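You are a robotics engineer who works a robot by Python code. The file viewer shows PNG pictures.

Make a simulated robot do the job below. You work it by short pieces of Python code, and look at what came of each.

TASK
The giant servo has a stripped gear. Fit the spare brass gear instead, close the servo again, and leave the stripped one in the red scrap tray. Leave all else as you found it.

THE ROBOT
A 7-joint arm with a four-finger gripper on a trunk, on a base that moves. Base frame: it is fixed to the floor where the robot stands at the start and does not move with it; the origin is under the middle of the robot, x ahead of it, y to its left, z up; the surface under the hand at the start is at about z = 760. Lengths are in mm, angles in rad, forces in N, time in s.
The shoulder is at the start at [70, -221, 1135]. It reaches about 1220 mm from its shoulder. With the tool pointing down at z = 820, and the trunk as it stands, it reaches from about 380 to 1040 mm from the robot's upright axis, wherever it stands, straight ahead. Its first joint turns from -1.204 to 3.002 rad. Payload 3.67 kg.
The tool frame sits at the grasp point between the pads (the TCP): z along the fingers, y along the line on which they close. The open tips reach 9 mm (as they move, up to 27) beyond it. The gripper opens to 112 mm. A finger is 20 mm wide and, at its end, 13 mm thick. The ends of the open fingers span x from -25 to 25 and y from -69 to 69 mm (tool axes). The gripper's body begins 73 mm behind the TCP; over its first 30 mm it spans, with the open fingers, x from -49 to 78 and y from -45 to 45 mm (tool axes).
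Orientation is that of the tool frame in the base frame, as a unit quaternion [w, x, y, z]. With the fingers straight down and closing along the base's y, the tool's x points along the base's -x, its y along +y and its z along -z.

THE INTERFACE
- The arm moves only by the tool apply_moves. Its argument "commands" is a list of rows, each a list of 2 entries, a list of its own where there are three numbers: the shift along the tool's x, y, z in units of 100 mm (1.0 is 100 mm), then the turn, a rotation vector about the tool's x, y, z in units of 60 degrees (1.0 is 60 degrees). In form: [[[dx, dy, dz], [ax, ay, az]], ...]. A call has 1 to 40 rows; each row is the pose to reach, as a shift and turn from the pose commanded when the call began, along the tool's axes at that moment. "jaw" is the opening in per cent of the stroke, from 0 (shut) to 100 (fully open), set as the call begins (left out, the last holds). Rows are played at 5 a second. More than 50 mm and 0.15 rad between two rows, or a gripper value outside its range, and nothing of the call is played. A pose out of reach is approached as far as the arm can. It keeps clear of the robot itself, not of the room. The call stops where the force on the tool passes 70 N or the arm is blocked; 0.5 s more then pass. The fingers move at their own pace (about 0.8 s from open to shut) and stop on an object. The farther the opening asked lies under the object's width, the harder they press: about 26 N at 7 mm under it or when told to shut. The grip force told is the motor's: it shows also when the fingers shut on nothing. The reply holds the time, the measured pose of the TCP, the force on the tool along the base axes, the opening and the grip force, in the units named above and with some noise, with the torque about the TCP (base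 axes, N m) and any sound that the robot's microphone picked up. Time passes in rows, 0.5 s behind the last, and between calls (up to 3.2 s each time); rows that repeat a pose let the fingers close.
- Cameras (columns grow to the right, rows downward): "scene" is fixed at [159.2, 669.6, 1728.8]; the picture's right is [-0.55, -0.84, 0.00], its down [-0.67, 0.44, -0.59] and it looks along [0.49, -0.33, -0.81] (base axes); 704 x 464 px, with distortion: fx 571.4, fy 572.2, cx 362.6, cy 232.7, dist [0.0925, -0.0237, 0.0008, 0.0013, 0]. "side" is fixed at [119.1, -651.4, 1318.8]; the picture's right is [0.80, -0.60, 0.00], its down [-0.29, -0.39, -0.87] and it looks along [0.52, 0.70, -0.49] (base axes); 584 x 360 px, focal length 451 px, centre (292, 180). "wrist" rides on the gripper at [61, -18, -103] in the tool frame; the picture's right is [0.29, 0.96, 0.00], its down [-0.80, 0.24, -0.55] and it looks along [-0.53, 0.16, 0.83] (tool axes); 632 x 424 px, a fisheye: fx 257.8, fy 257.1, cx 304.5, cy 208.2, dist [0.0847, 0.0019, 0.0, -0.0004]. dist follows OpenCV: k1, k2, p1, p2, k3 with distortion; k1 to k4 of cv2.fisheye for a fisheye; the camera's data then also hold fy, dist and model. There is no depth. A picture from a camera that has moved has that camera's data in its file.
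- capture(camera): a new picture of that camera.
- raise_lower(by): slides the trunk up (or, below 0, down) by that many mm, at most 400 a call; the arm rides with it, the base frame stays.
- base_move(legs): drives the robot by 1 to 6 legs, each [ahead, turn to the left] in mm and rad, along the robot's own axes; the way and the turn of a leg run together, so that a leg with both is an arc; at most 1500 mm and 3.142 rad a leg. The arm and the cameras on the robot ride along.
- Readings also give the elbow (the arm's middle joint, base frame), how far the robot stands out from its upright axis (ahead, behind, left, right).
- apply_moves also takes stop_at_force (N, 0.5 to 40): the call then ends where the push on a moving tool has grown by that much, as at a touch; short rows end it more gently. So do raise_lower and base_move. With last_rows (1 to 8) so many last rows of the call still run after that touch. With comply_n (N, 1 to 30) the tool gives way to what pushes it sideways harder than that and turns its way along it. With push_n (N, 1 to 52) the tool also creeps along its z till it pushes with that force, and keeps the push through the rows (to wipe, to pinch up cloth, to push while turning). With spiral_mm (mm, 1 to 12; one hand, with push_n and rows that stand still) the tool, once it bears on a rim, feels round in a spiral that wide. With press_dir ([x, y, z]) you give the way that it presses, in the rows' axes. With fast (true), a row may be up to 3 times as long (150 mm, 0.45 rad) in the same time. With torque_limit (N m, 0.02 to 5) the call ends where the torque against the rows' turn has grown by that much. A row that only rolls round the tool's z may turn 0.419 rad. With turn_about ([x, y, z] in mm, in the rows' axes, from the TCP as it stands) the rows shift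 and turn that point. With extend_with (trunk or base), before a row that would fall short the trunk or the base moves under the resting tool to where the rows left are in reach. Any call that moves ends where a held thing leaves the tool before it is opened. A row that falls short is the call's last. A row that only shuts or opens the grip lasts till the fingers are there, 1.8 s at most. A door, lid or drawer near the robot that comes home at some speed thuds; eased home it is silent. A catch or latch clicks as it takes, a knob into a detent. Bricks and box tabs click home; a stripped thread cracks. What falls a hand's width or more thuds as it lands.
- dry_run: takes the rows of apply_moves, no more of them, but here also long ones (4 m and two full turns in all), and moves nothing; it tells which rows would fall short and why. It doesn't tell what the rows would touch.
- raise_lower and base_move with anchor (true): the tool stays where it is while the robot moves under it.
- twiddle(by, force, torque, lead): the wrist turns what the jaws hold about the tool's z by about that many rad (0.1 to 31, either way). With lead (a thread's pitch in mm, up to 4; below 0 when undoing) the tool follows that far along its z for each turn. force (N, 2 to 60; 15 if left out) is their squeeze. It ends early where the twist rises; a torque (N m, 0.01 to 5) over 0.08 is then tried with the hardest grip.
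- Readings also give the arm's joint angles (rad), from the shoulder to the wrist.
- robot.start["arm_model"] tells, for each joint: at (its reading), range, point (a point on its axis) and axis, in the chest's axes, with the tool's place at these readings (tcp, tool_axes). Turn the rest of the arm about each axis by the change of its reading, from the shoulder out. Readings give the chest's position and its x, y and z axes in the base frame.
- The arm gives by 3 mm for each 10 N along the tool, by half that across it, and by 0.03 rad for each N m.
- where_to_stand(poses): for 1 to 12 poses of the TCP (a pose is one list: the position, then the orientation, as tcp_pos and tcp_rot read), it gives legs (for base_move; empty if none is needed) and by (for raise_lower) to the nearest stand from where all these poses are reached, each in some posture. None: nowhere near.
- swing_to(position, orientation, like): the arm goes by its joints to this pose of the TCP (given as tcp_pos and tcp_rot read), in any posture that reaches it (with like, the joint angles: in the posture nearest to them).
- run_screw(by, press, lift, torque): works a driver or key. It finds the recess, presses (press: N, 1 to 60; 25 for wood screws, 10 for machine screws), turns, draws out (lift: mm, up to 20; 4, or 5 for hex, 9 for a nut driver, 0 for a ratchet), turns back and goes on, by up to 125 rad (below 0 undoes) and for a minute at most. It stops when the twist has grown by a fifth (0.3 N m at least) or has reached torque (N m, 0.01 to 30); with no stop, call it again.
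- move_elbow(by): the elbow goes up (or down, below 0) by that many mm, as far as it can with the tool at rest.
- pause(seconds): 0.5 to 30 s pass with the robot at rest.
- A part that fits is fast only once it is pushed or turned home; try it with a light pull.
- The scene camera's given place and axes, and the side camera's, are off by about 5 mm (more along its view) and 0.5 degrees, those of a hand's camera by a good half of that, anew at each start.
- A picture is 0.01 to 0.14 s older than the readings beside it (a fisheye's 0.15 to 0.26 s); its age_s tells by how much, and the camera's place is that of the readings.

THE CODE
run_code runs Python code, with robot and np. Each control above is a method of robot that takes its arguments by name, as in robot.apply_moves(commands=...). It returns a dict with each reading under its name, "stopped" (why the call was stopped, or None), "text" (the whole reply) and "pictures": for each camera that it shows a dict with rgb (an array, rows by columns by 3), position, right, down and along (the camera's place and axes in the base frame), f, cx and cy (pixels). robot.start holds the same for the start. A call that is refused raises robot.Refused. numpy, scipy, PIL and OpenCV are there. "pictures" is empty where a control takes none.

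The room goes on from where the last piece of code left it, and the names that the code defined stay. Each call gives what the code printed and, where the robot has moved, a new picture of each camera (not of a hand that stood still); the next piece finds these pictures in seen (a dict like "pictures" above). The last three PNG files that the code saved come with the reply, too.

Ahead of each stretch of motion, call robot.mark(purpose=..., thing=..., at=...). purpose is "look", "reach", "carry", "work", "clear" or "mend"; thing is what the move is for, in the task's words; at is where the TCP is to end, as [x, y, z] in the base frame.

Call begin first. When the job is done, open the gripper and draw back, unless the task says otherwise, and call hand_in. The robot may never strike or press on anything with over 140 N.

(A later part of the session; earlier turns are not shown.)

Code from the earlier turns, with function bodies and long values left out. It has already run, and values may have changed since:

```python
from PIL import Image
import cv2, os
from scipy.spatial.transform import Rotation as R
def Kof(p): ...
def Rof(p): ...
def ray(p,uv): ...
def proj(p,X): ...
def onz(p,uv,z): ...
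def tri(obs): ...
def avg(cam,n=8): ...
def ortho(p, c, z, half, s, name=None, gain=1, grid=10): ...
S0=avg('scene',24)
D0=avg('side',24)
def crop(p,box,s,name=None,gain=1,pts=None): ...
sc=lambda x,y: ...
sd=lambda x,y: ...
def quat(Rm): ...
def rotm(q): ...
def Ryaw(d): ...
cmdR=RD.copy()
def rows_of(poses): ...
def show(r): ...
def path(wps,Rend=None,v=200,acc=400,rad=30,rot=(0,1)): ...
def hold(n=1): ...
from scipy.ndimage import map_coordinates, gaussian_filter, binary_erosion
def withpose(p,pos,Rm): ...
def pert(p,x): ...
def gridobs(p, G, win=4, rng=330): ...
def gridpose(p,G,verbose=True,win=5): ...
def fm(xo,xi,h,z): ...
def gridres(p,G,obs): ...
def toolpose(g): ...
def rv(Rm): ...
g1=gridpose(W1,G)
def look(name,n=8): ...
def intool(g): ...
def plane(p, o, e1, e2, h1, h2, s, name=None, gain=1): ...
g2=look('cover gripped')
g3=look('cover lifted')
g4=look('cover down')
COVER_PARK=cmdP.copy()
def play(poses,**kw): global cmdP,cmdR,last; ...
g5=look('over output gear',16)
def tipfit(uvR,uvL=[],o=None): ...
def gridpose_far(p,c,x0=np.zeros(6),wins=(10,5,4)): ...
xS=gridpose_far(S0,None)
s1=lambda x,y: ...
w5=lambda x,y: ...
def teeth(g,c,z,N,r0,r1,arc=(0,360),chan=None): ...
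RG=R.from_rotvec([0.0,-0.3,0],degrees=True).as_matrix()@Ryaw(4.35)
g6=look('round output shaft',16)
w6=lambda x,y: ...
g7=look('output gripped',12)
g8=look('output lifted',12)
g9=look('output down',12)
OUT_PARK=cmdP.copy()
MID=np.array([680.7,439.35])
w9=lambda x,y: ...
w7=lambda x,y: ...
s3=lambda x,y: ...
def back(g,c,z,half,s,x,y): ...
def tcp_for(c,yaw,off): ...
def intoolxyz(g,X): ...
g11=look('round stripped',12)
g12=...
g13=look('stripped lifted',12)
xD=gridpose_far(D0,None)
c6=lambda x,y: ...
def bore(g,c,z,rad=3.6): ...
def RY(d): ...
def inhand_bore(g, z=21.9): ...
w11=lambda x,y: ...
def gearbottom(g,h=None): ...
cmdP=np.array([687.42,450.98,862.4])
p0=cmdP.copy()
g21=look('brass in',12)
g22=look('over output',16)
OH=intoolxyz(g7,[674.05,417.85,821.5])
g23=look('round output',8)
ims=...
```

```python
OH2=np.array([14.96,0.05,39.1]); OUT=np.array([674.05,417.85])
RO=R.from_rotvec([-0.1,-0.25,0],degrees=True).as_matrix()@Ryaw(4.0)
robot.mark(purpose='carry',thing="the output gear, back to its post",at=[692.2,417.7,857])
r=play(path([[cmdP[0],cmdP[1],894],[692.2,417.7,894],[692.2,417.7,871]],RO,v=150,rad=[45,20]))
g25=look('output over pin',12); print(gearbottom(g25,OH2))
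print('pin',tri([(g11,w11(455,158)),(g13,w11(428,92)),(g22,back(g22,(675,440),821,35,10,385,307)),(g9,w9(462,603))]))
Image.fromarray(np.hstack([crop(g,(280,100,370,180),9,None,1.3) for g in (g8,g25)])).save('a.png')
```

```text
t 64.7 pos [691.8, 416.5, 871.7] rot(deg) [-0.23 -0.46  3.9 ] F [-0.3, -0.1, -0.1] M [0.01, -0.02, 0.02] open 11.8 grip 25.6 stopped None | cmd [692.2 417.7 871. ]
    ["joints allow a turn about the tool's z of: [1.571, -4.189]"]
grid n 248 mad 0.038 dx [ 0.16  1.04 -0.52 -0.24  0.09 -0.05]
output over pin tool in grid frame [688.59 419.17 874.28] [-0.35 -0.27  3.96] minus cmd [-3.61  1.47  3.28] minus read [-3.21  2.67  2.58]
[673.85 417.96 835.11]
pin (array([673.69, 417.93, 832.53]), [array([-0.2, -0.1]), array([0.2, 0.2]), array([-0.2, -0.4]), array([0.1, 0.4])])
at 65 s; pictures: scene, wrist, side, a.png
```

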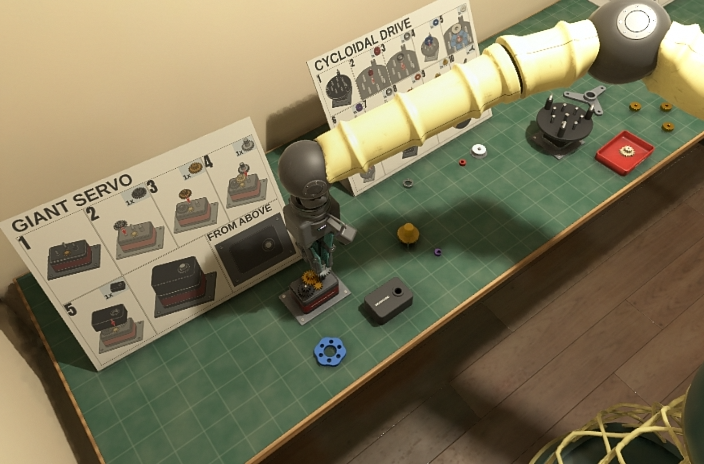

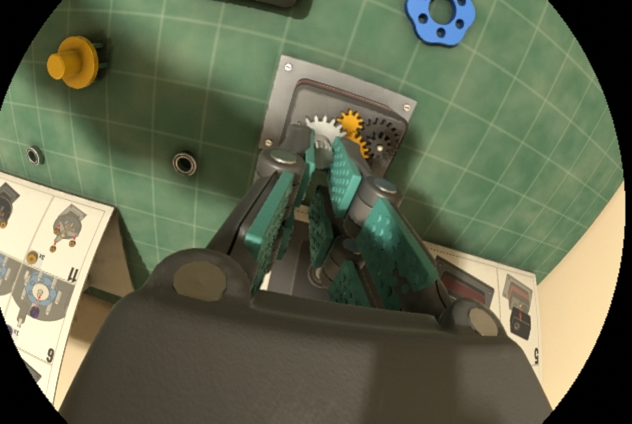

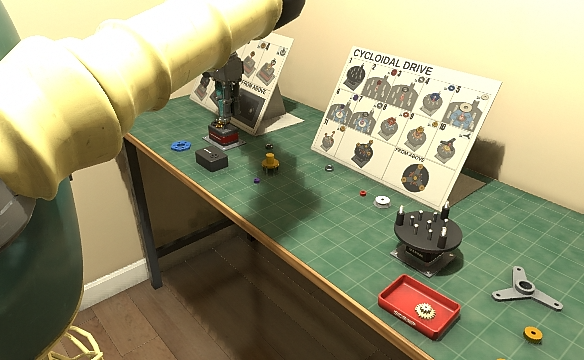

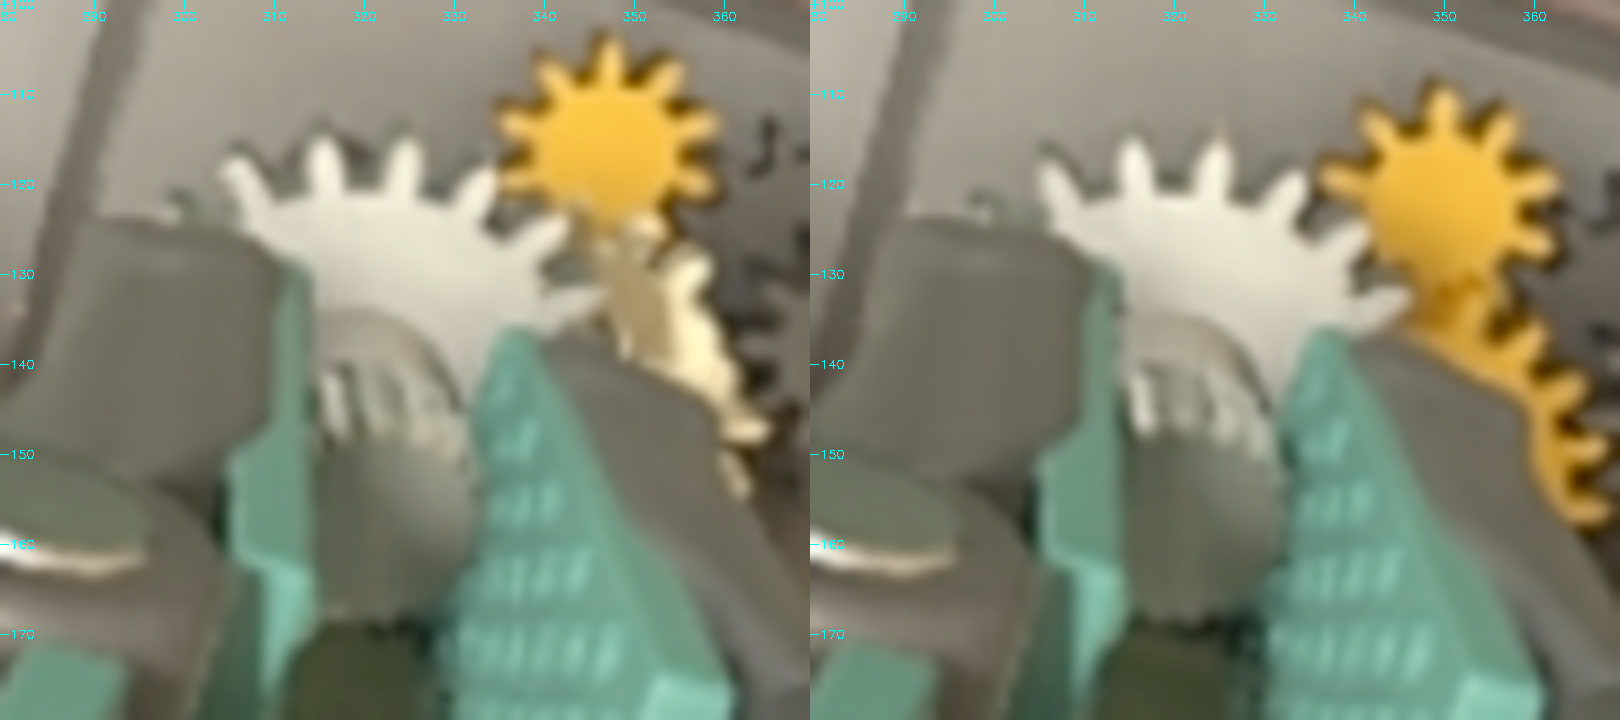

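```python
robot.mark(purpose='work',thing="slide the output gear onto its post",at=[692.2,417.7,856])
p0=cmdP.copy()
r=play([(p0+[0.05,0,-z],cmdR) for z in (1,2,3,4,5,6.5,8,9.5,11,12.5,14,15.3)],stop_at_force=8)
g26=look('output in',12); print(gearbottom(g26,OH2))
Image.fromarray(np.hstack([crop(g,(280,100,370,180),9,None,1.3) for g in (g7,g26)])).save('a.png')
```

```text
t 67.3 pos [691.7, 417.9, 857.1] rot(deg) [ 0.11 -0.34  3.9 ] F [1.7, 3.3, 3.8] M [0.13, 0.01, -0.06] open 11.8 grip 25.8 stopped None | cmd [692.25 417.7  855.7 ]
    ["joints allow a turn about the tool's z of: [1.571, -4.189]"]
grid n 239 mad 0.04 dx [-0.95 -1.27  0.49 -0.02  0.01  0.14]
output in tool in grid frame [688.88 418.71 861.25] [-0.08 -0.33  3.93] minus cmd [-3.37  1.01  5.55] minus read [-2.82  0.81  4.15]
[674.17 417.69 822.07]
at 67 s; pictures: scene, wrist, side, a.png
```

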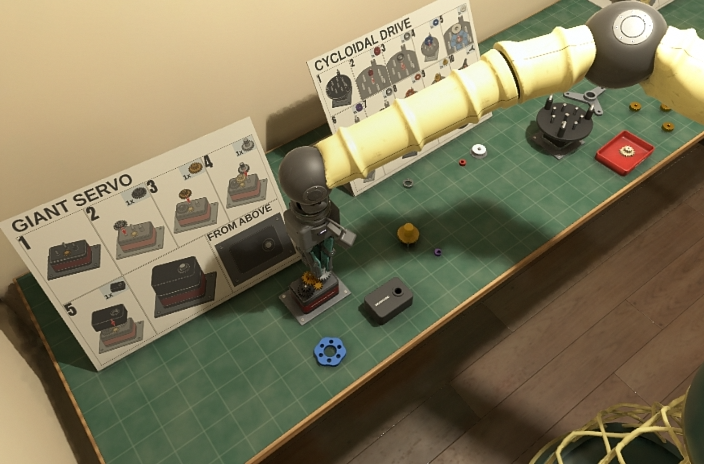

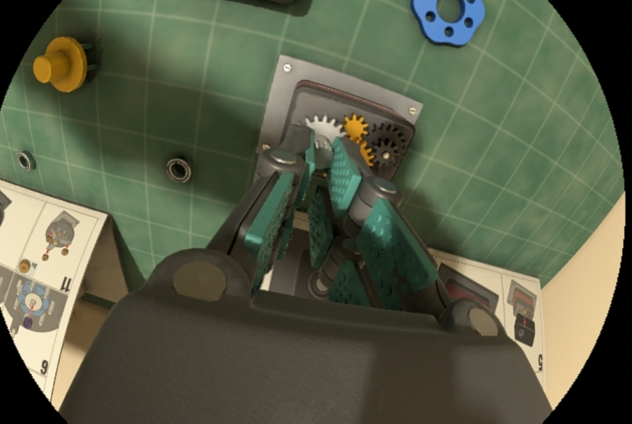

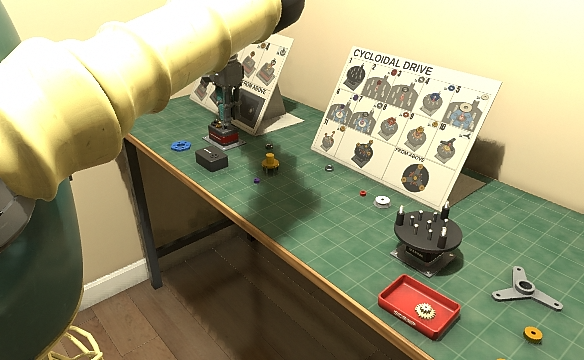

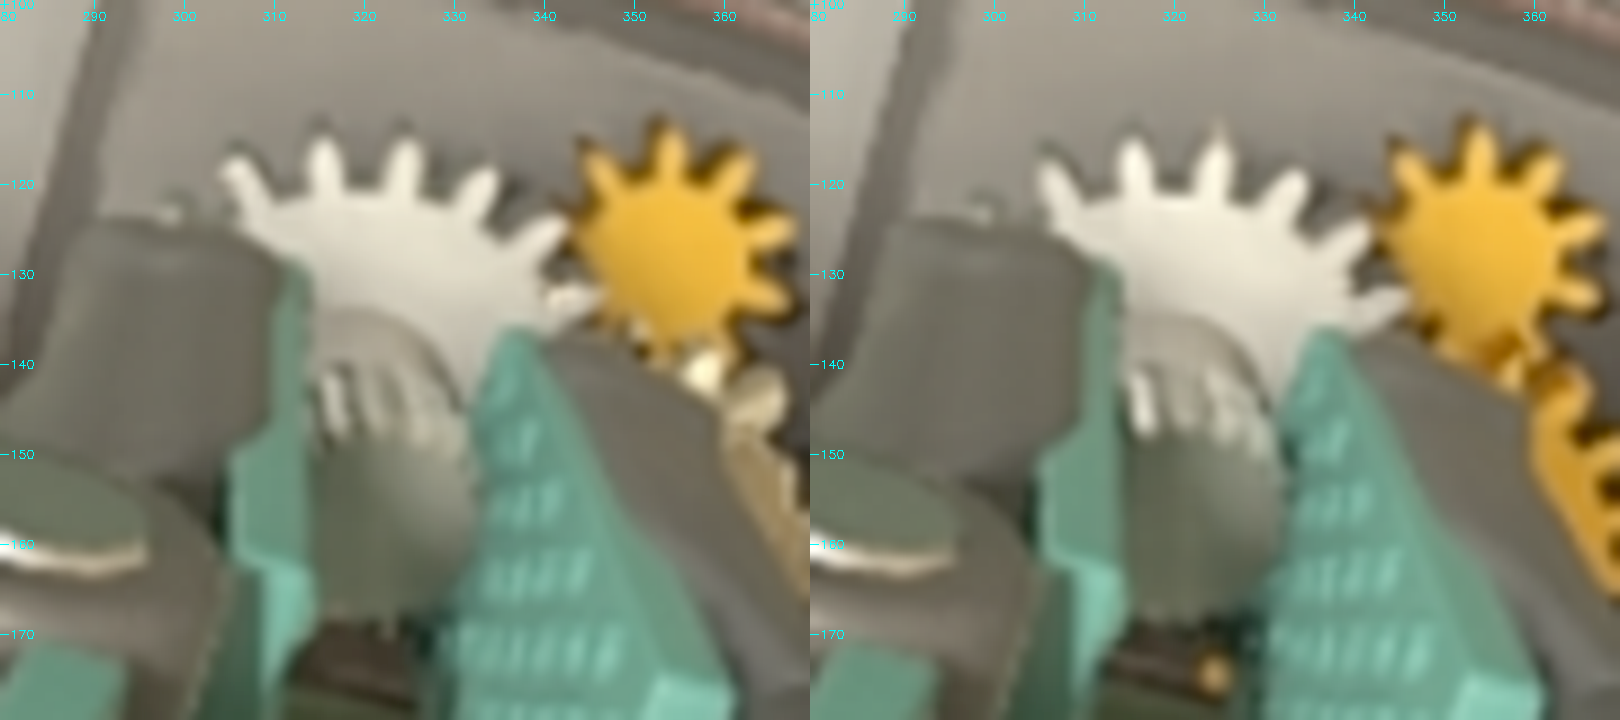

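```python
robot.mark(purpose='clear',thing="the output gear",at=[692.2,418,885])
r=play([(cmdP+[0,.3,1.5],cmdR)],jaw=88)
g27=look('train done',16)
Image.fromarray(np.hstack([ortho(g,(675,435),826,38,10,None,1.3) for g in (g6,g27)])).save('a.png')
def fitgear(g,c,N,r0,r1,z0):
    best=[]
    for z in np.arange(z0-2,z0+2.01,.25): best.append((teeth(g,c,z,N,r0,r1)[1],z,teeth(g,c,z,N,r0,r1)[0]))
    return max(best)
for g in (g5,g6,g27): print('output wheel',fitgear(g,OUT,20,14.5,15.8,826))
for g in (g5,g27): print('mid wheel',fitgear(g,MID,20,14.5,15.8,820),'pinion',fitgear(g,MID,10,6.8,8.3,828.5))
```

```text
t 68.2 pos [690.9, 416.6, 857.0] rot(deg) [-0.11 -0.11  3.9 ] F [-0.2, 0.0, 0.1] M [-0.02, 0.03, 0.0] open 98.7 grip 0.2 stopped None | cmd [692.25 418.   857.2 ]
    ["joints allow a turn about the tool's z of: [1.571, -4.189]"]
grid n 229 mad 0.04 dx [-1.26 -0.03  1.38 -0.03 -0.01  0.04]
train done tool in grid frame [688.72 418.7  860.07] [-0.3   0.06  3.89] minus cmd [-3.53  0.7   2.87] minus read [-2.18  2.1   3.07]
output wheel (24.0, np.float64(826.25), 9.61)
output wheel (20.1, np.float64(826.5), 9.53)
output wheel (30.8, np.float64(826.5), 10.31)
mid wheel (18.2, np.float64(819.75), 17.69) pinion (19.1, np.float64(828.75), 0.21)
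mid wheel (10.6, np.float64(819.5), 0.05) pinion (9.4, np.float64(828.75), 0.37)
at 68 s; pictures: scene, wrist, side, a.png
```

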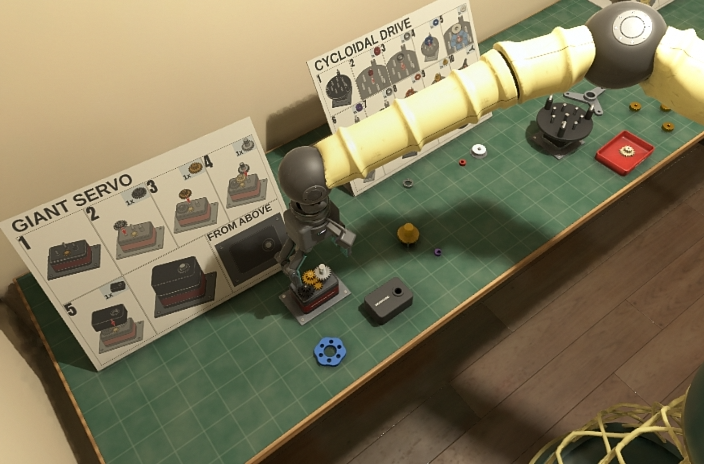

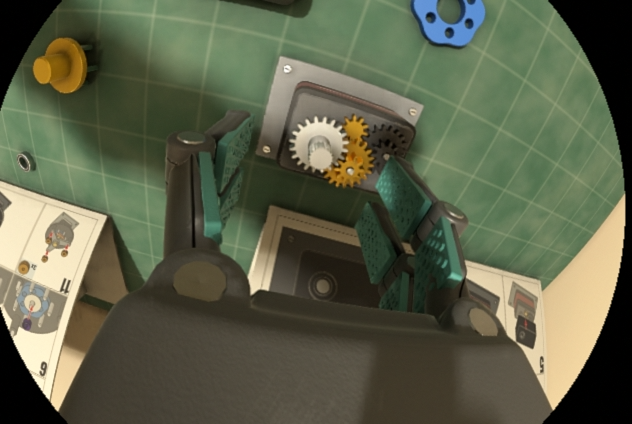

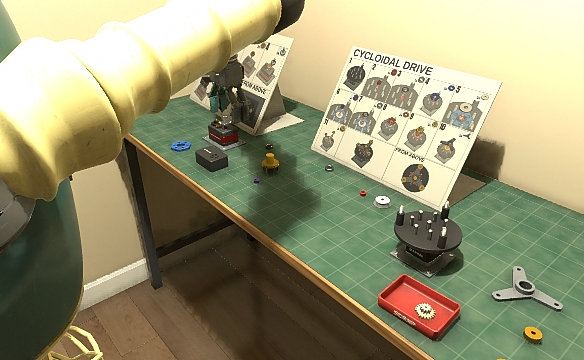

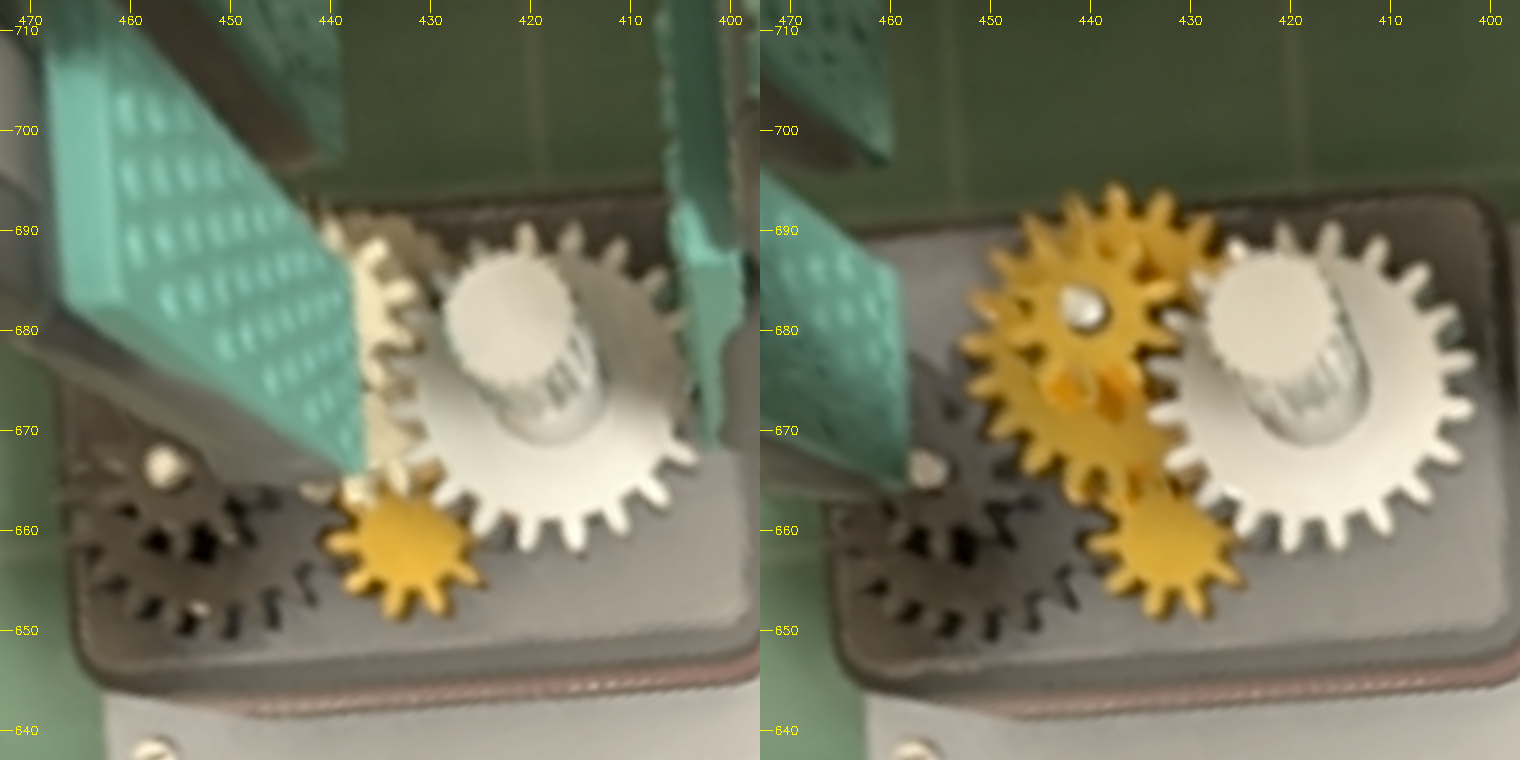

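```python
robot.mark(purpose='reach',thing="the servo's cover",at=list(COVER_PARK))
RC=R.from_rotvec([0.1,-0.2,0],degrees=True).as_matrix()@Ryaw(4.25)
r=play(path([[cmdP[0],cmdP[1],882],[585,330,875],[585,330,815]],RC,v=170,rad=[22,45]))
g28=look('over cover',12)
CH=intoolxyz(g2,[675.5,438.0,805.1]); print(CH,gearbottom(g4,CH))
cc=gearbottom(g4,CH)
Image.fromarray(np.hstack([ortho(g1,(675.5,438.0),835.5,50,7,None,1.5),ortho(g28,cc,790.4,50,7,None,1.5)])).save('a.png')
```

```text
t 70.3 pos [584.8, 332.3, 816.2] rot(deg) [0.23 0.   4.36] F [0.4, -0.1, 1.0] M [0.0, 0.01, -0.02] open 98.7 grip 0.1 stopped None | cmd [585. 330. 815.]
    ["joints allow a turn about the tool's z of: [1.571, -4.538]"]
grid n 185 mad 0.052 dx [-0.82 -1.1  -0.27 -0.02  0.02 -0.02]
over cover tool in grid frame [581.83 331.38 818.4 ] [0.14 0.06 4.37] minus cmd [-3.17  1.38  3.4 ] minus read [-2.97 -0.92  2.2 ]
[ 0.64  0.22 24.21] [580.78 331.45 759.98]
at 70 s; pictures: scene, wrist, side, a.png
```

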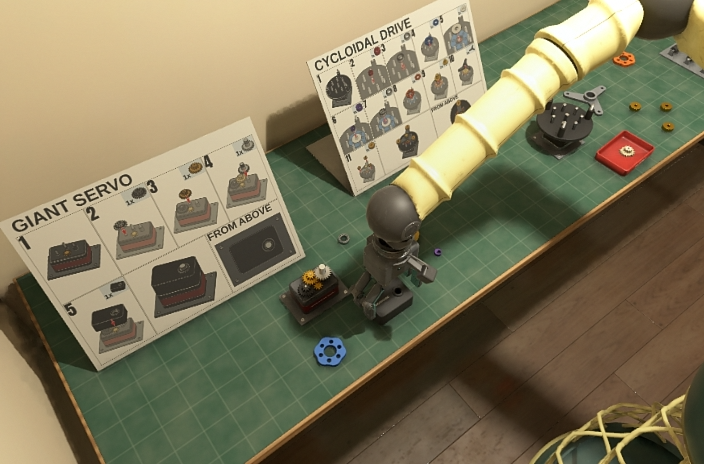

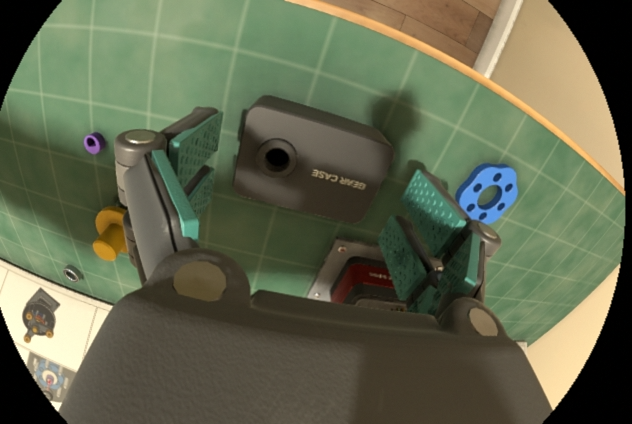

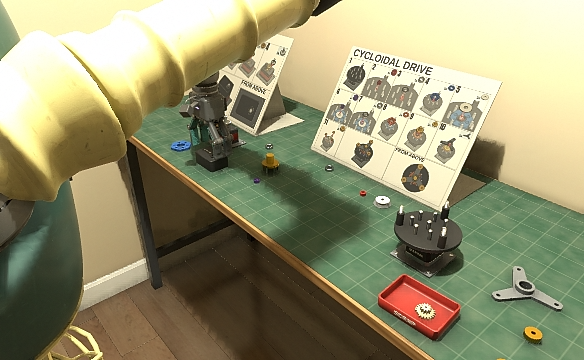

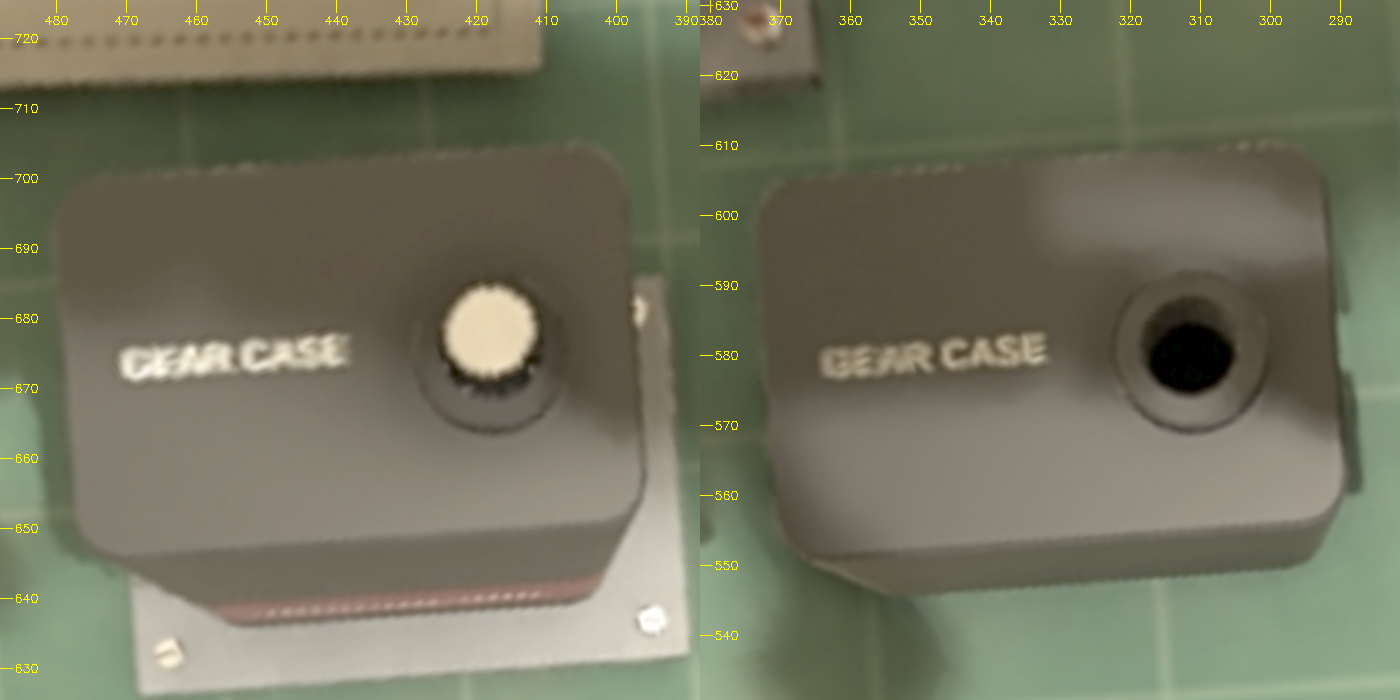

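```python
r=play(path([[584.7,330,781.3]],RC,v=70))
r=play(hold(1),jaw=60)
g29=look('cover regripped',12); print(intoolxyz(g29,cc))
def shift(a,b,box):
    f=lambda g:(lambda L:(gaussian_filter(L,.7)-gaussian_filter(L,4)).astype(np.float32))(np.log(g['rgb'].astype(float).mean(2)+5))
    A=f(a)[box[1]:box[3],box[0]:box[2]]; B=f(b)[box[1]-6:box[3]+6,box[0]-6:box[2]+6]
    m=cv2.matchTemplate(cv2.resize(B,None,fx=8,fy=8,interpolation=cv2.INTER_CUBIC),cv2.resize(A,None,fx=8,fy=8,interpolation=cv2.INTER_CUBIC),cv2.TM_CCOEFF_NORMED)
    _,v,_,l=cv2.minMaxLoc(m); return np.array(l)/8-6,round(v,2)
TXT=(311,200,382,229); HOLE=(241,163,298,215)
sh=shift(g4,g29,TXT); print(sh,shift(g4,g29,HOLE))
if abs(r['opening']-82)<1 and np.abs(sh[0]).max()<3:
    robot.mark(purpose='carry',thing="the servo's cover, back onto the servo",at=[679.4,436.6,826])
    r=play(path([[cmdP[0],cmdP[1],892],[679.5,436.5,892],[679.5,436.5,854]],RC,v=150,rad=[40,20]))
    g30=look('cover over servo',12); print(shift(g2,g30,TXT),shift(g3,g30,HOLE))
    CH2=intoolxyz(g29,cc); print(gearbottom(g30,CH2),gearbottom(g30,CH))
    Image.fromarray(np.vstack([crop(g,(190,70,450,270),3.5,None,1.3) for g in (g2,g30)])).save('a.png')
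```

```text
t 71.6 pos [584.4, 330.5, 782.0] rot(deg) [0.23 0.   4.36] F [0.1, -0.1, -0.3] M [0.0, -0.03, 0.0] open 98.7 grip 0.0 stopped None | cmd [584.7 330.  781.3]
    ["joints allow a turn about the tool's z of: [1.571, -4.538]"]
t 72.1 pos [584.5, 330.5, 782.0] rot(deg) [0.23 0.   4.36] F [0.2, -0.1, 0.6] M [0.05, -0.02, 0.02] open 81.9 grip 25.8 stopped None | cmd [584.7 330.  781.3]
    ['mean force: [-0.05, 0.24, 0.13]', "joints allow a turn about the tool's z of: [1.571, -4.538]"]
grid n 146 mad 0.05 dx [-0.22 -0.36 -1.42  0.02  0.06  0.04]
cover regripped tool in grid frame [582.04 331.   784.17] [0.2  0.05 4.36] minus cmd [-2.66  1.    2.87] minus read [-2.46  0.5   2.17]
[ 1.21  0.46 24.19]
(array([ 0.12, -0.5 ]), 0.99) (array([-0.12, -1.12]), 0.94)
t 74.7 pos [679.3, 435.2, 853.5] rot(deg) [0.23 0.   4.36] F [0.4, -0.1, 0.2] M [-0.03, 0.0, -0.01] open 81.9 grip 25.4 stopped None | cmd [679.5 436.5 854. ]
    ["joints allow a turn about the tool's z of: [0.873, -4.189]"]
grid n 234 mad 0.039 dx [ 0.2  -1.45  3.13 -0.08  0.06 -0.06]
cover over servo tool in grid frame [676.92 436.26 859.36] [0.12 0.08 4.34] minus cmd [-2.58 -0.24  5.36] minus read [-2.38  1.06  5.86]
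(array([ 0.25, -0.5 ]), 0.98) (array([ 0.  , -0.88]), 0.92)
[675.64 436.68 835.17] [676.23 436.48 835.15]
at 75 s; pictures: scene, wrist, side, a.png
```

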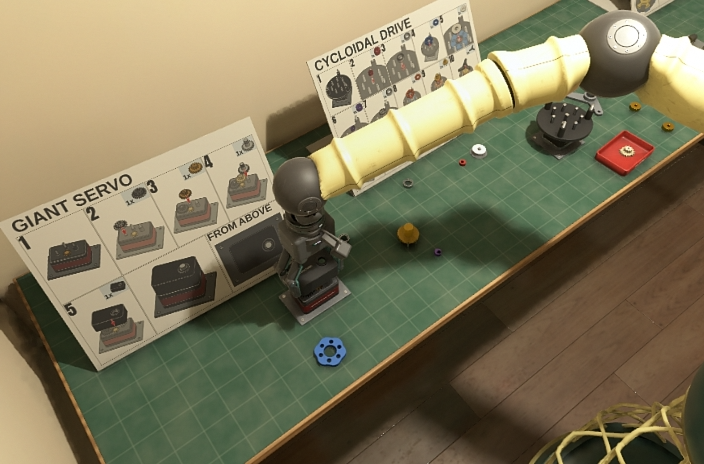

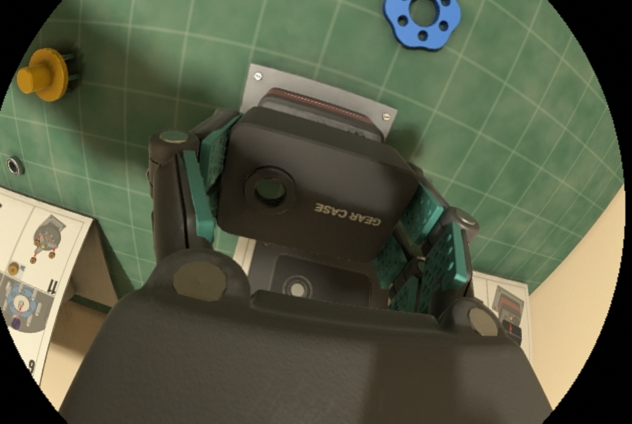

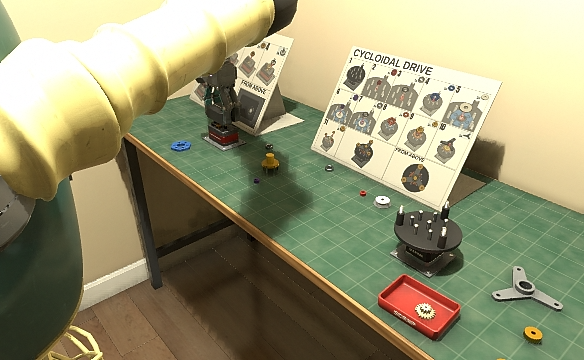

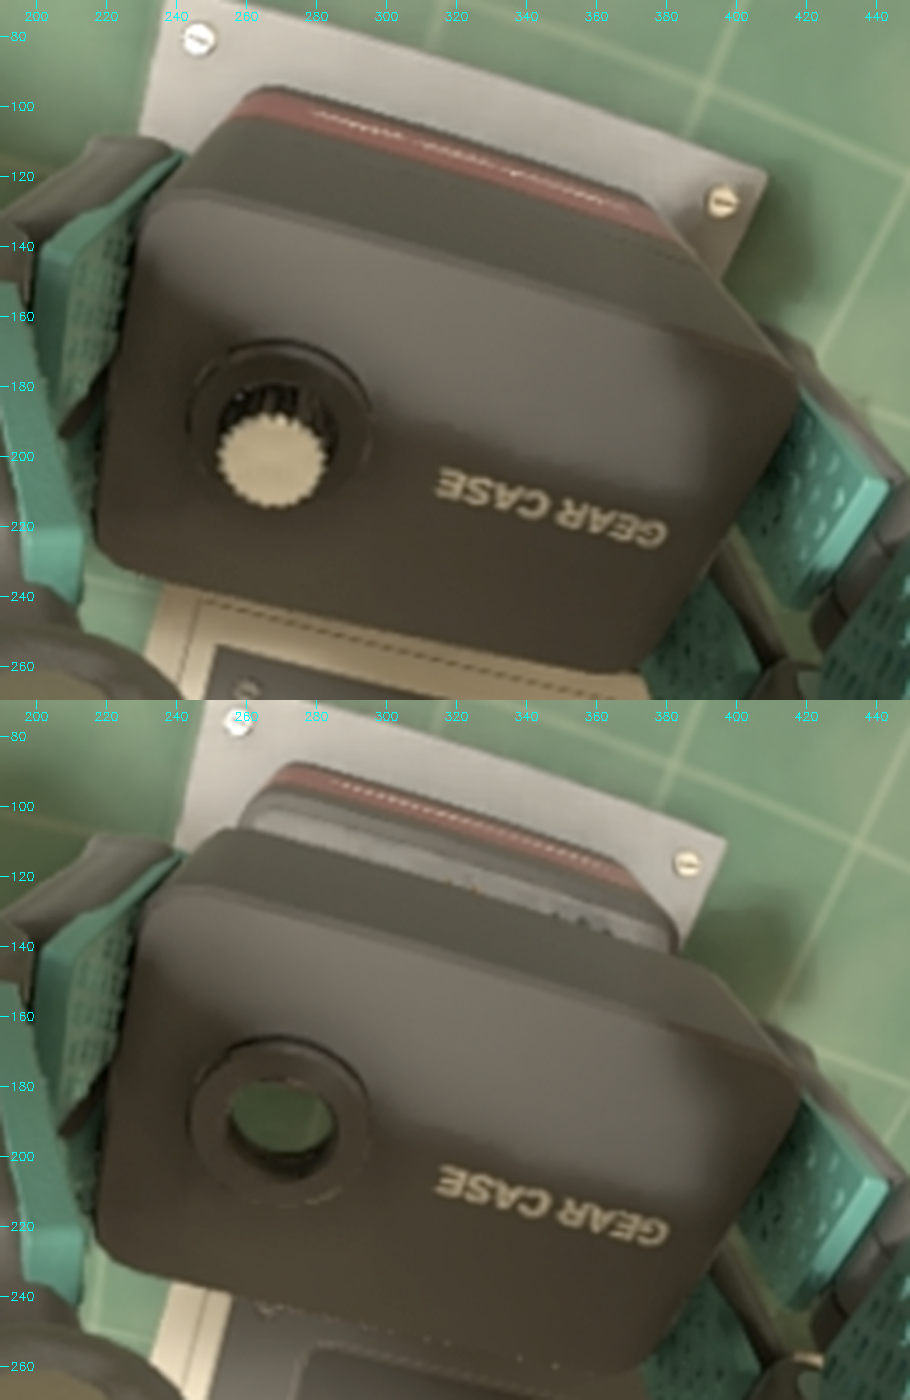

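```python
CH2=np.array([1.1,0.33,24.2])
p0=cmdP.copy(); d=np.array([-.25,1.0,0])
r=play([(p0+d*min(1,z/5)+[0,0,-z],cmdR) for z in (2,5,9,12.5,14.5)],stop_at_force=6)
g31=look('cover at shaft',10); b=gearbottom(g31,CH2); print(b)
e=np.array([675.5-b[0],438.0-b[1],0]); print(e)
if not r['stopped'] and np.linalg.norm(e)<1.2:
    robot.mark(purpose='work',thing="press the cover home on the servo",at=[679.2,437.4,825])
    p0=cmdP.copy()
    r=play([(p0+e*.9+[0,0,-z],cmdR) for z in (1,2.5,4,6,8,10,11.5,13,14.5,16)],stop_at_force=10)
    g32=look('cover on',10); print(gearbottom(g32,CH2),shift(g30,g32,TXT))
    Image.fromarray(np.vstack([crop(g,(190,70,450,270),3.5,None,1.3) for g in (g2,g32)])).save('a.png')
```

```text
t 76.2 pos [679.6, 437.6, 840.4] rot(deg) [0.23 0.   4.36] F [-0.6, -0.2, -0.4] M [0.01, 0.02, 0.02] open 81.9 grip 26.1 stopped None | cmd [679.25 437.5  839.5 ]
    ["joints allow a turn about the tool's z of: [0.698, -4.189]"]
grid n 217 mad 0.037 dx [-1.49 -0.23  1.39  0.01  0.11  0.05]
cover at shaft tool in grid frame [676.91 438.48 842.74] [0.15 0.08 4.38] minus cmd [-2.34  0.98  3.24] minus read [-2.69  0.88  2.34]
[675.75 438.79 818.54]
[-0.25 -0.79  0.  ]
t 78.8 pos [679.8, 436.0, 830.1] rot(deg) [0.34 0.   4.36] F [0.2, 0.3, -0.2] M [0.01, -0.04, 0.03] open 81.9 grip 26.0 stopped stopped in row 10: the force on the tool changed by as much as was asked; the commanded pose now lies on the row's line, as far along as the tool got | cmd [679.02 436.79 830.1 ]
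    ["joints allow a turn about the tool's z of: [0.524, -4.189]", "stopped in row 10: the force on the tool changed by as much as was asked; the commanded pose now lies on the row's line, as far along as the tool got"]
grid n 208 mad 0.034 dx [ 0.42 -0.06  0.29 -0.08 -0.01  0.  ]
cover on tool in grid frame [676.9  437.8  831.73] [ 0.12 -0.02  4.38] minus cmd [-2.12  1.01  1.63] minus read [-2.9   1.8   1.63]
[675.78 438.1  807.53] (array([0., 0.]), 1.0)
at 79 s; pictures: scene, wrist, side, a.png
```

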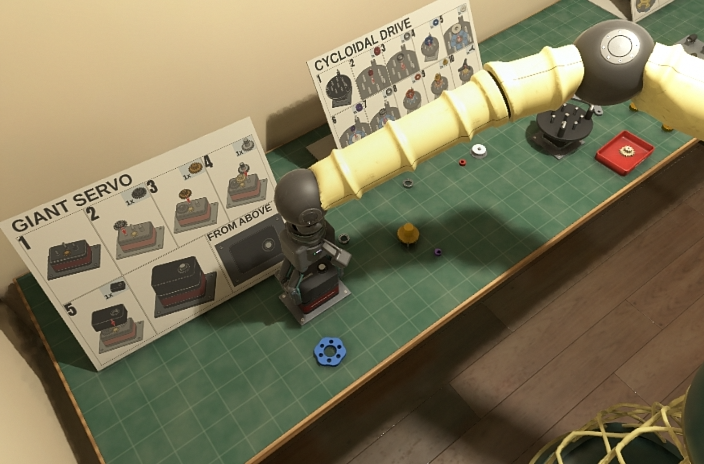

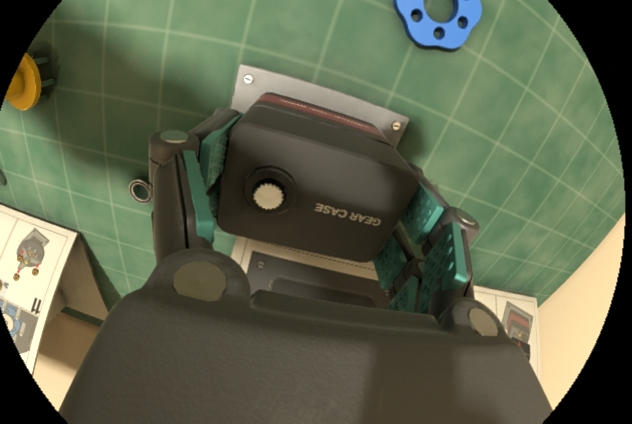

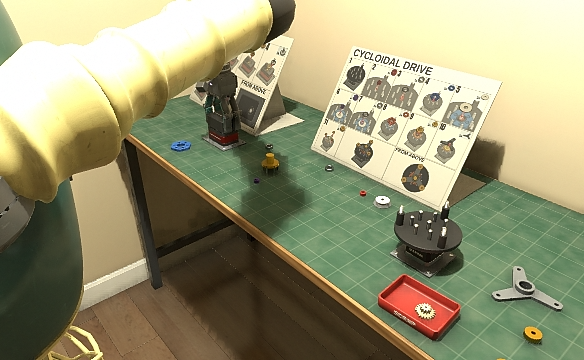

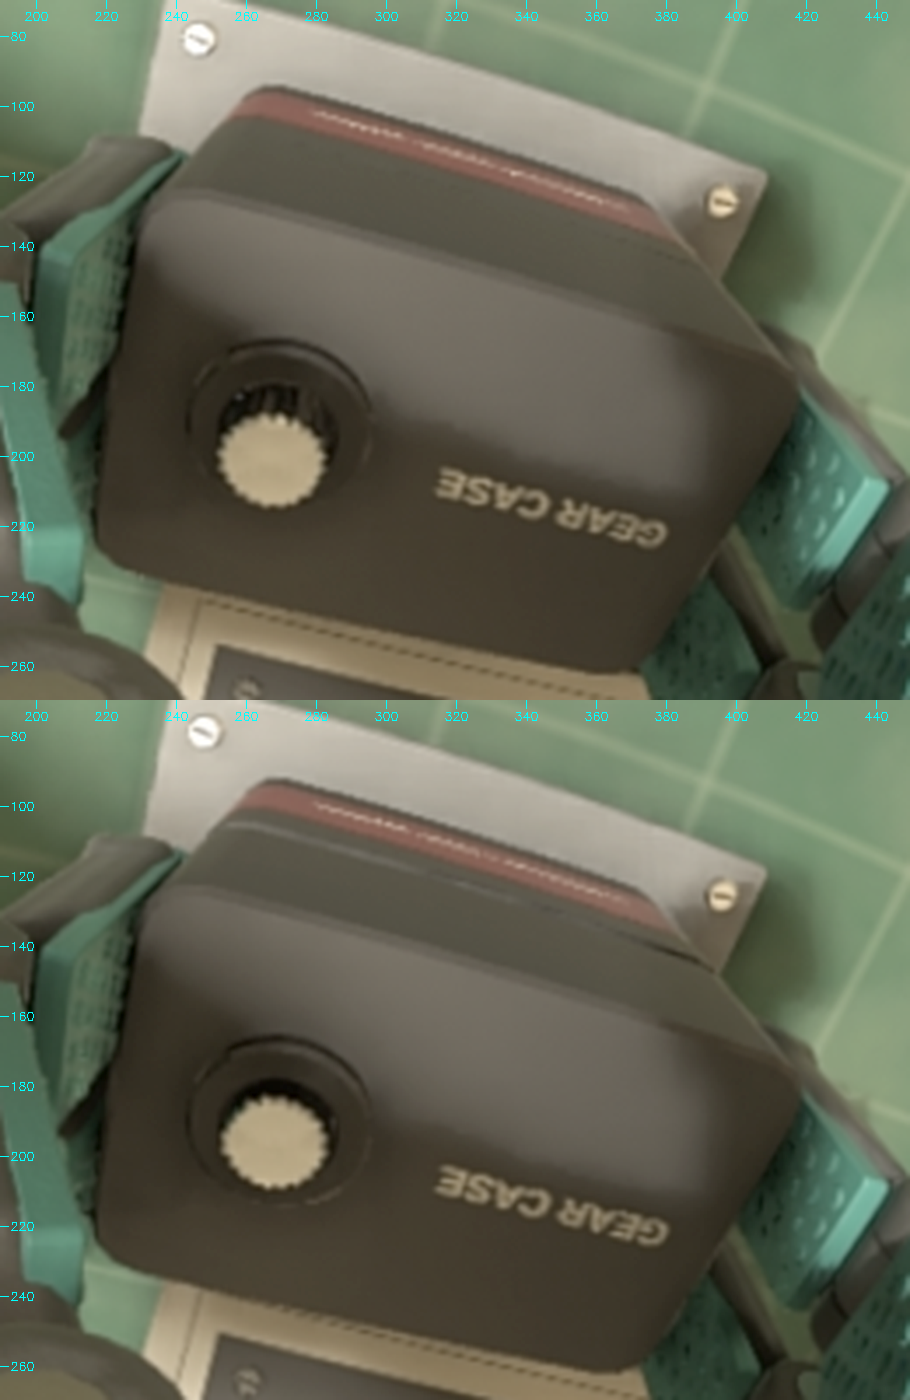

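```python
p0=cmdP.copy()
r=play([(p0+[-.3,-.05,-z],cmdR) for z in (1.5,3.5,5.5,7.5,9,10.3,10.3)],stop_at_force=34)
g33=look('cover pressed',10); print(gearbottom(g33,CH2),shift(g30,g33,TXT))
Image.fromarray(np.vstack([crop(g,(190,70,450,270),3.5,None,1.3) for g in (g2,g33)])).save('a.png')
```

```text
t 80.4 pos [679.8, 437.2, 826.3] rot(deg) [ 0.34 -0.11  4.36] F [1.4, 1.4, 14.6] M [-0.09, 0.08, 0.02] open 81.9 grip 25.6 stopped None | cmd [678.72 436.74 819.8 ]
    ["joints allow a turn about the tool's z of: [0.524, -4.189]", 'heard: snap']
grid n 207 mad 0.035 dx [-1.35 -0.82  0.5   0.04  0.02  0.02]
cover pressed tool in grid frame [676.5  437.82 829.75] [ 0.3  -0.06  4.35] minus cmd [-2.22  1.08  9.95] minus read [-3.3   0.62  3.45]
[675.4  438.19 805.55] (array([0., 0.]), 1.0)
at 80 s; pictures: scene, wrist, side, a.png
```

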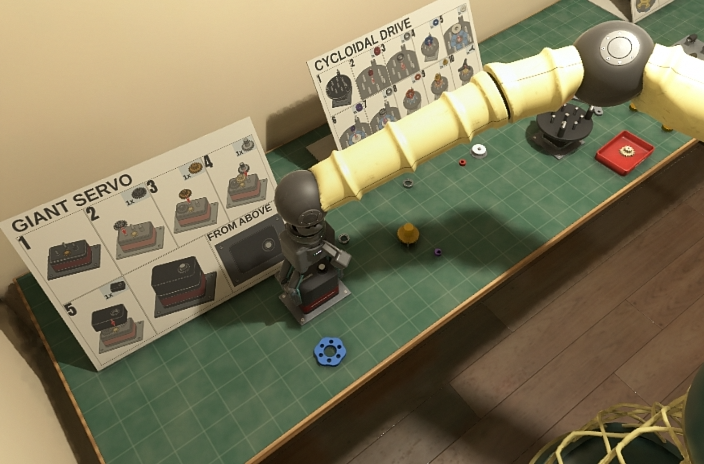

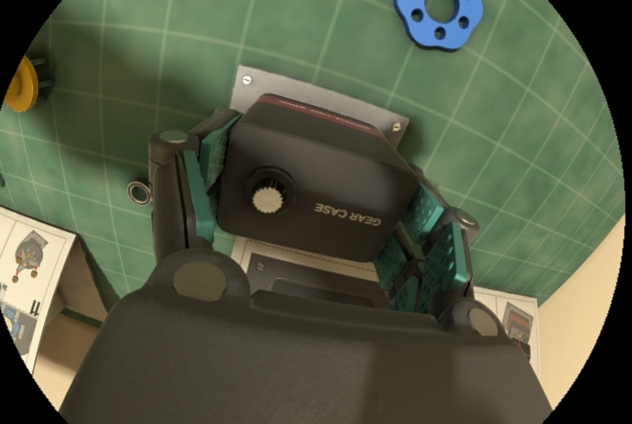

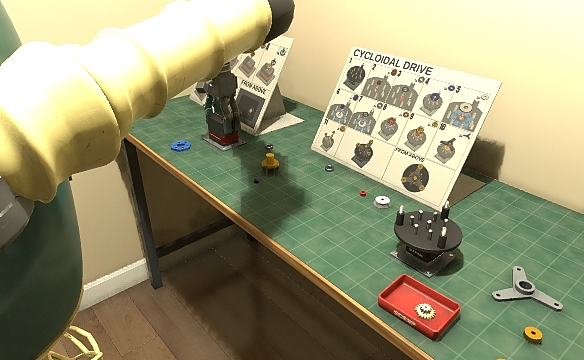

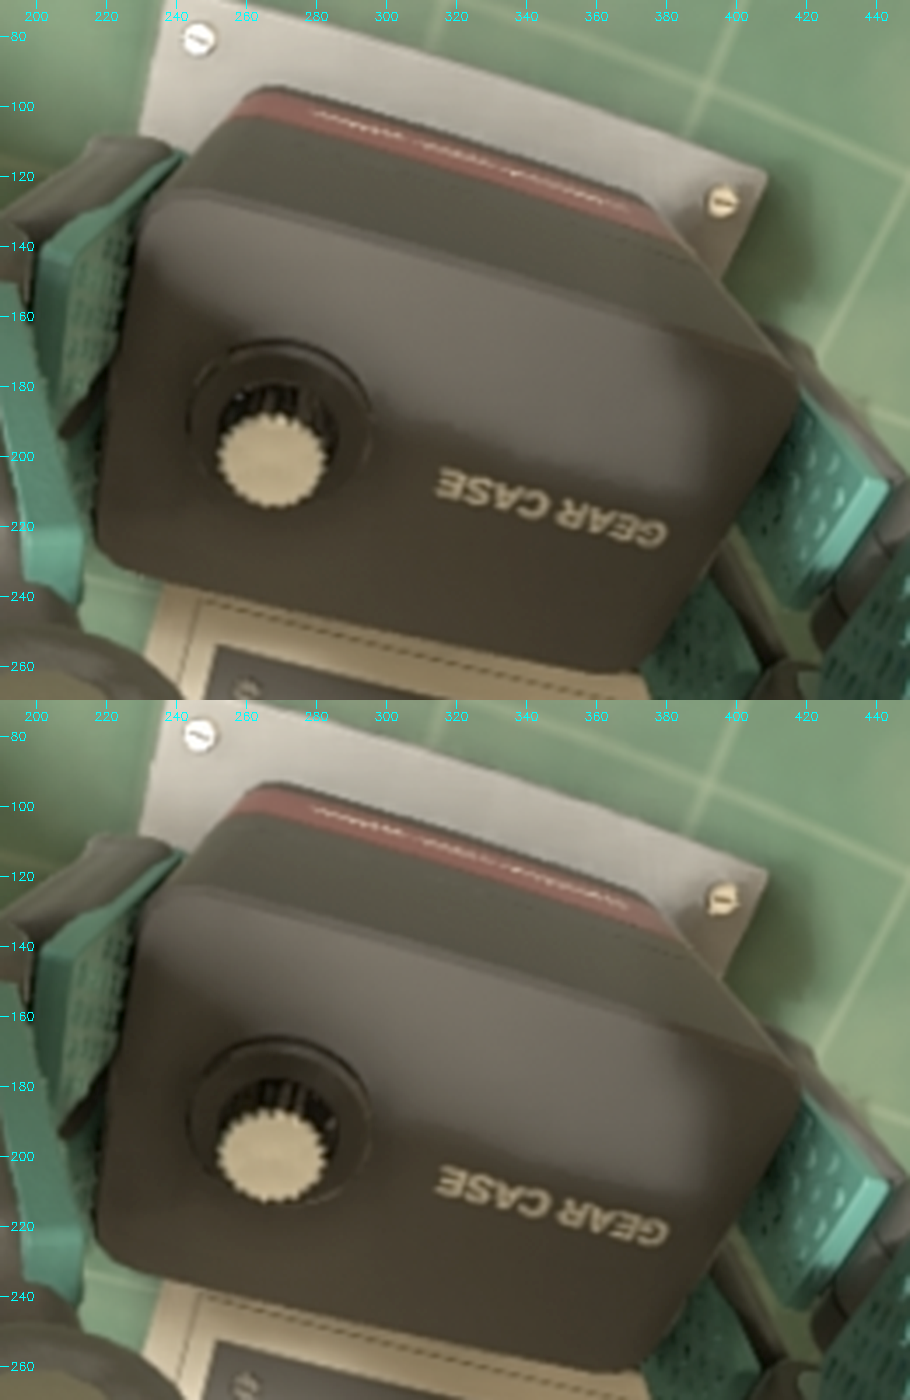

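```python
robot.mark(purpose='work',thing="try the cover with a light pull",at=[678.7,436.7,827])
p0=cmdP.copy()
r=play([(np.r_[p0[:2],z],cmdR) for z in (823,826,828,829.6,829.6,829.6,829.6)])
g34=look('cover pulled',10); print(gearbottom(g34,CH2),shift(g33,g34,TXT),shift(g33,g34,(250,183,287,217)))
```

```text
t 81.9 pos [679.8, 437.2, 826.4] rot(deg) [ 0.34 -0.11  4.36] F [2.6, 1.8, -8.0] M [0.06, -0.03, -0.04] open 81.9 grip 25.7 stopped None | cmd [678.72 436.74 829.6 ]
    ['mean force: [1.77, 0.95, -7.26]', "joints allow a turn about the tool's z of: [0.524, -4.189]"]
grid n 206 mad 0.034 dx [-1.17 -0.89 -0.01 -0.02  0.05  0.02]
cover pulled tool in grid frame [676.62 437.7  829.26] [ 0.22 -0.02  4.35] minus cmd [-2.1   0.96 -0.34] minus read [-3.18  0.5   2.86]
[675.5  438.04 805.06] (array([0., 0.]), 1.0) (array([0.12, 0.38]), 0.96)
at 82 s; pictures: scene, wrist, side
```

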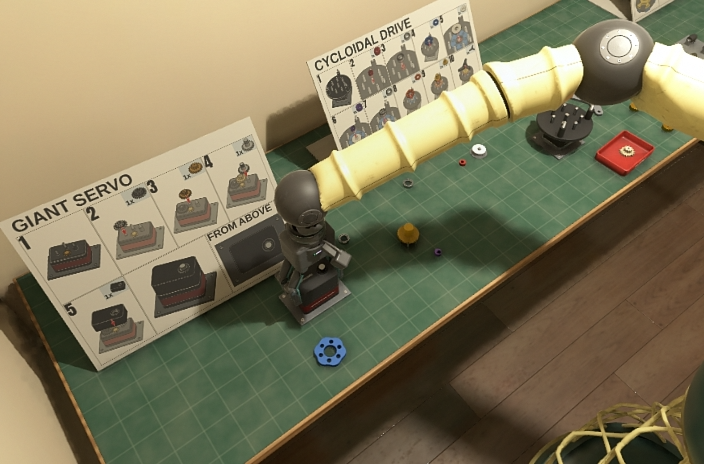

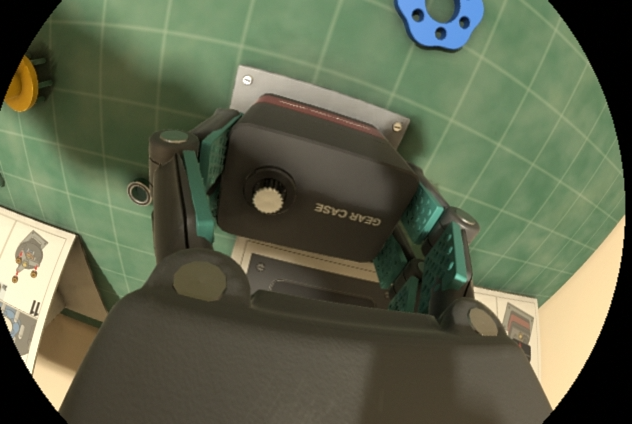

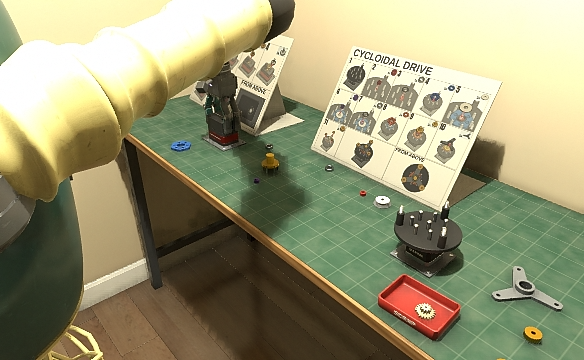

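```python
robot.mark(purpose='clear',thing="the closed servo",at=[645,395,960])
r=play(hold(1),jaw=100)
r=play(path([[cmdP[0],cmdP[1],905],[645,395,960]],v=150,rad=30))
g35=look('end',12); S9=pert(avg('scene',12),xS); D9=pert(avg('side',12),xD)
Image.fromarray(np.hstack([ortho(g,(675.5,438.0),835.5,50,7,None,1.5) for g in (g1,g35)])).save('a.png')
Image.fromarray(np.vstack([crop(g,(230,20,704,380),2.2) for g in (S0,S9)])).save('b.png')
Image.fromarray(np.hstack([crop(D0,(195,100,255,160),9,None,1.5),crop(D9,(195,100,255,160),9,None,1.5),crop(D9,(375,260,465,350),6)])).save('c.png')
```

```text
t 83.7 pos [680.1, 437.3, 826.3] rot(deg) [ 0.34 -0.11  4.36] F [0.0, -0.4, -0.5] M [0.02, 0.0, 0.02] open 111.6 grip 0.1 stopped None | cmd [678.72 436.74 829.6 ]
    ['mean force: [-0.19, -0.16, -0.68]', "joints allow a turn about the tool's z of: [0.349, -4.189]"]
t 85.5 pos [644.2, 395.7, 960.3] rot(deg) [ 0.11 -0.34  4.24] F [-0.3, 0.1, -0.8] M [0.01, 0.0, 0.01] open 111.6 grip 0.2 stopped None | cmd [645. 395. 960.]
    ["joints allow a turn about the tool's z of: [1.745, -4.363]"]
grid n 273 mad 0.043 dx [-0.74 -0.73 -1.23  0.17 -0.16 -0.01]
end tool in grid frame [642.82 396.88 962.08] [ 0.21 -0.35  4.36] minus cmd [-2.18  1.88  2.08] minus read [-1.38  1.18  1.78]
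at 86 s; pictures: scene, wrist, side, a.png, b.png, c.png
```

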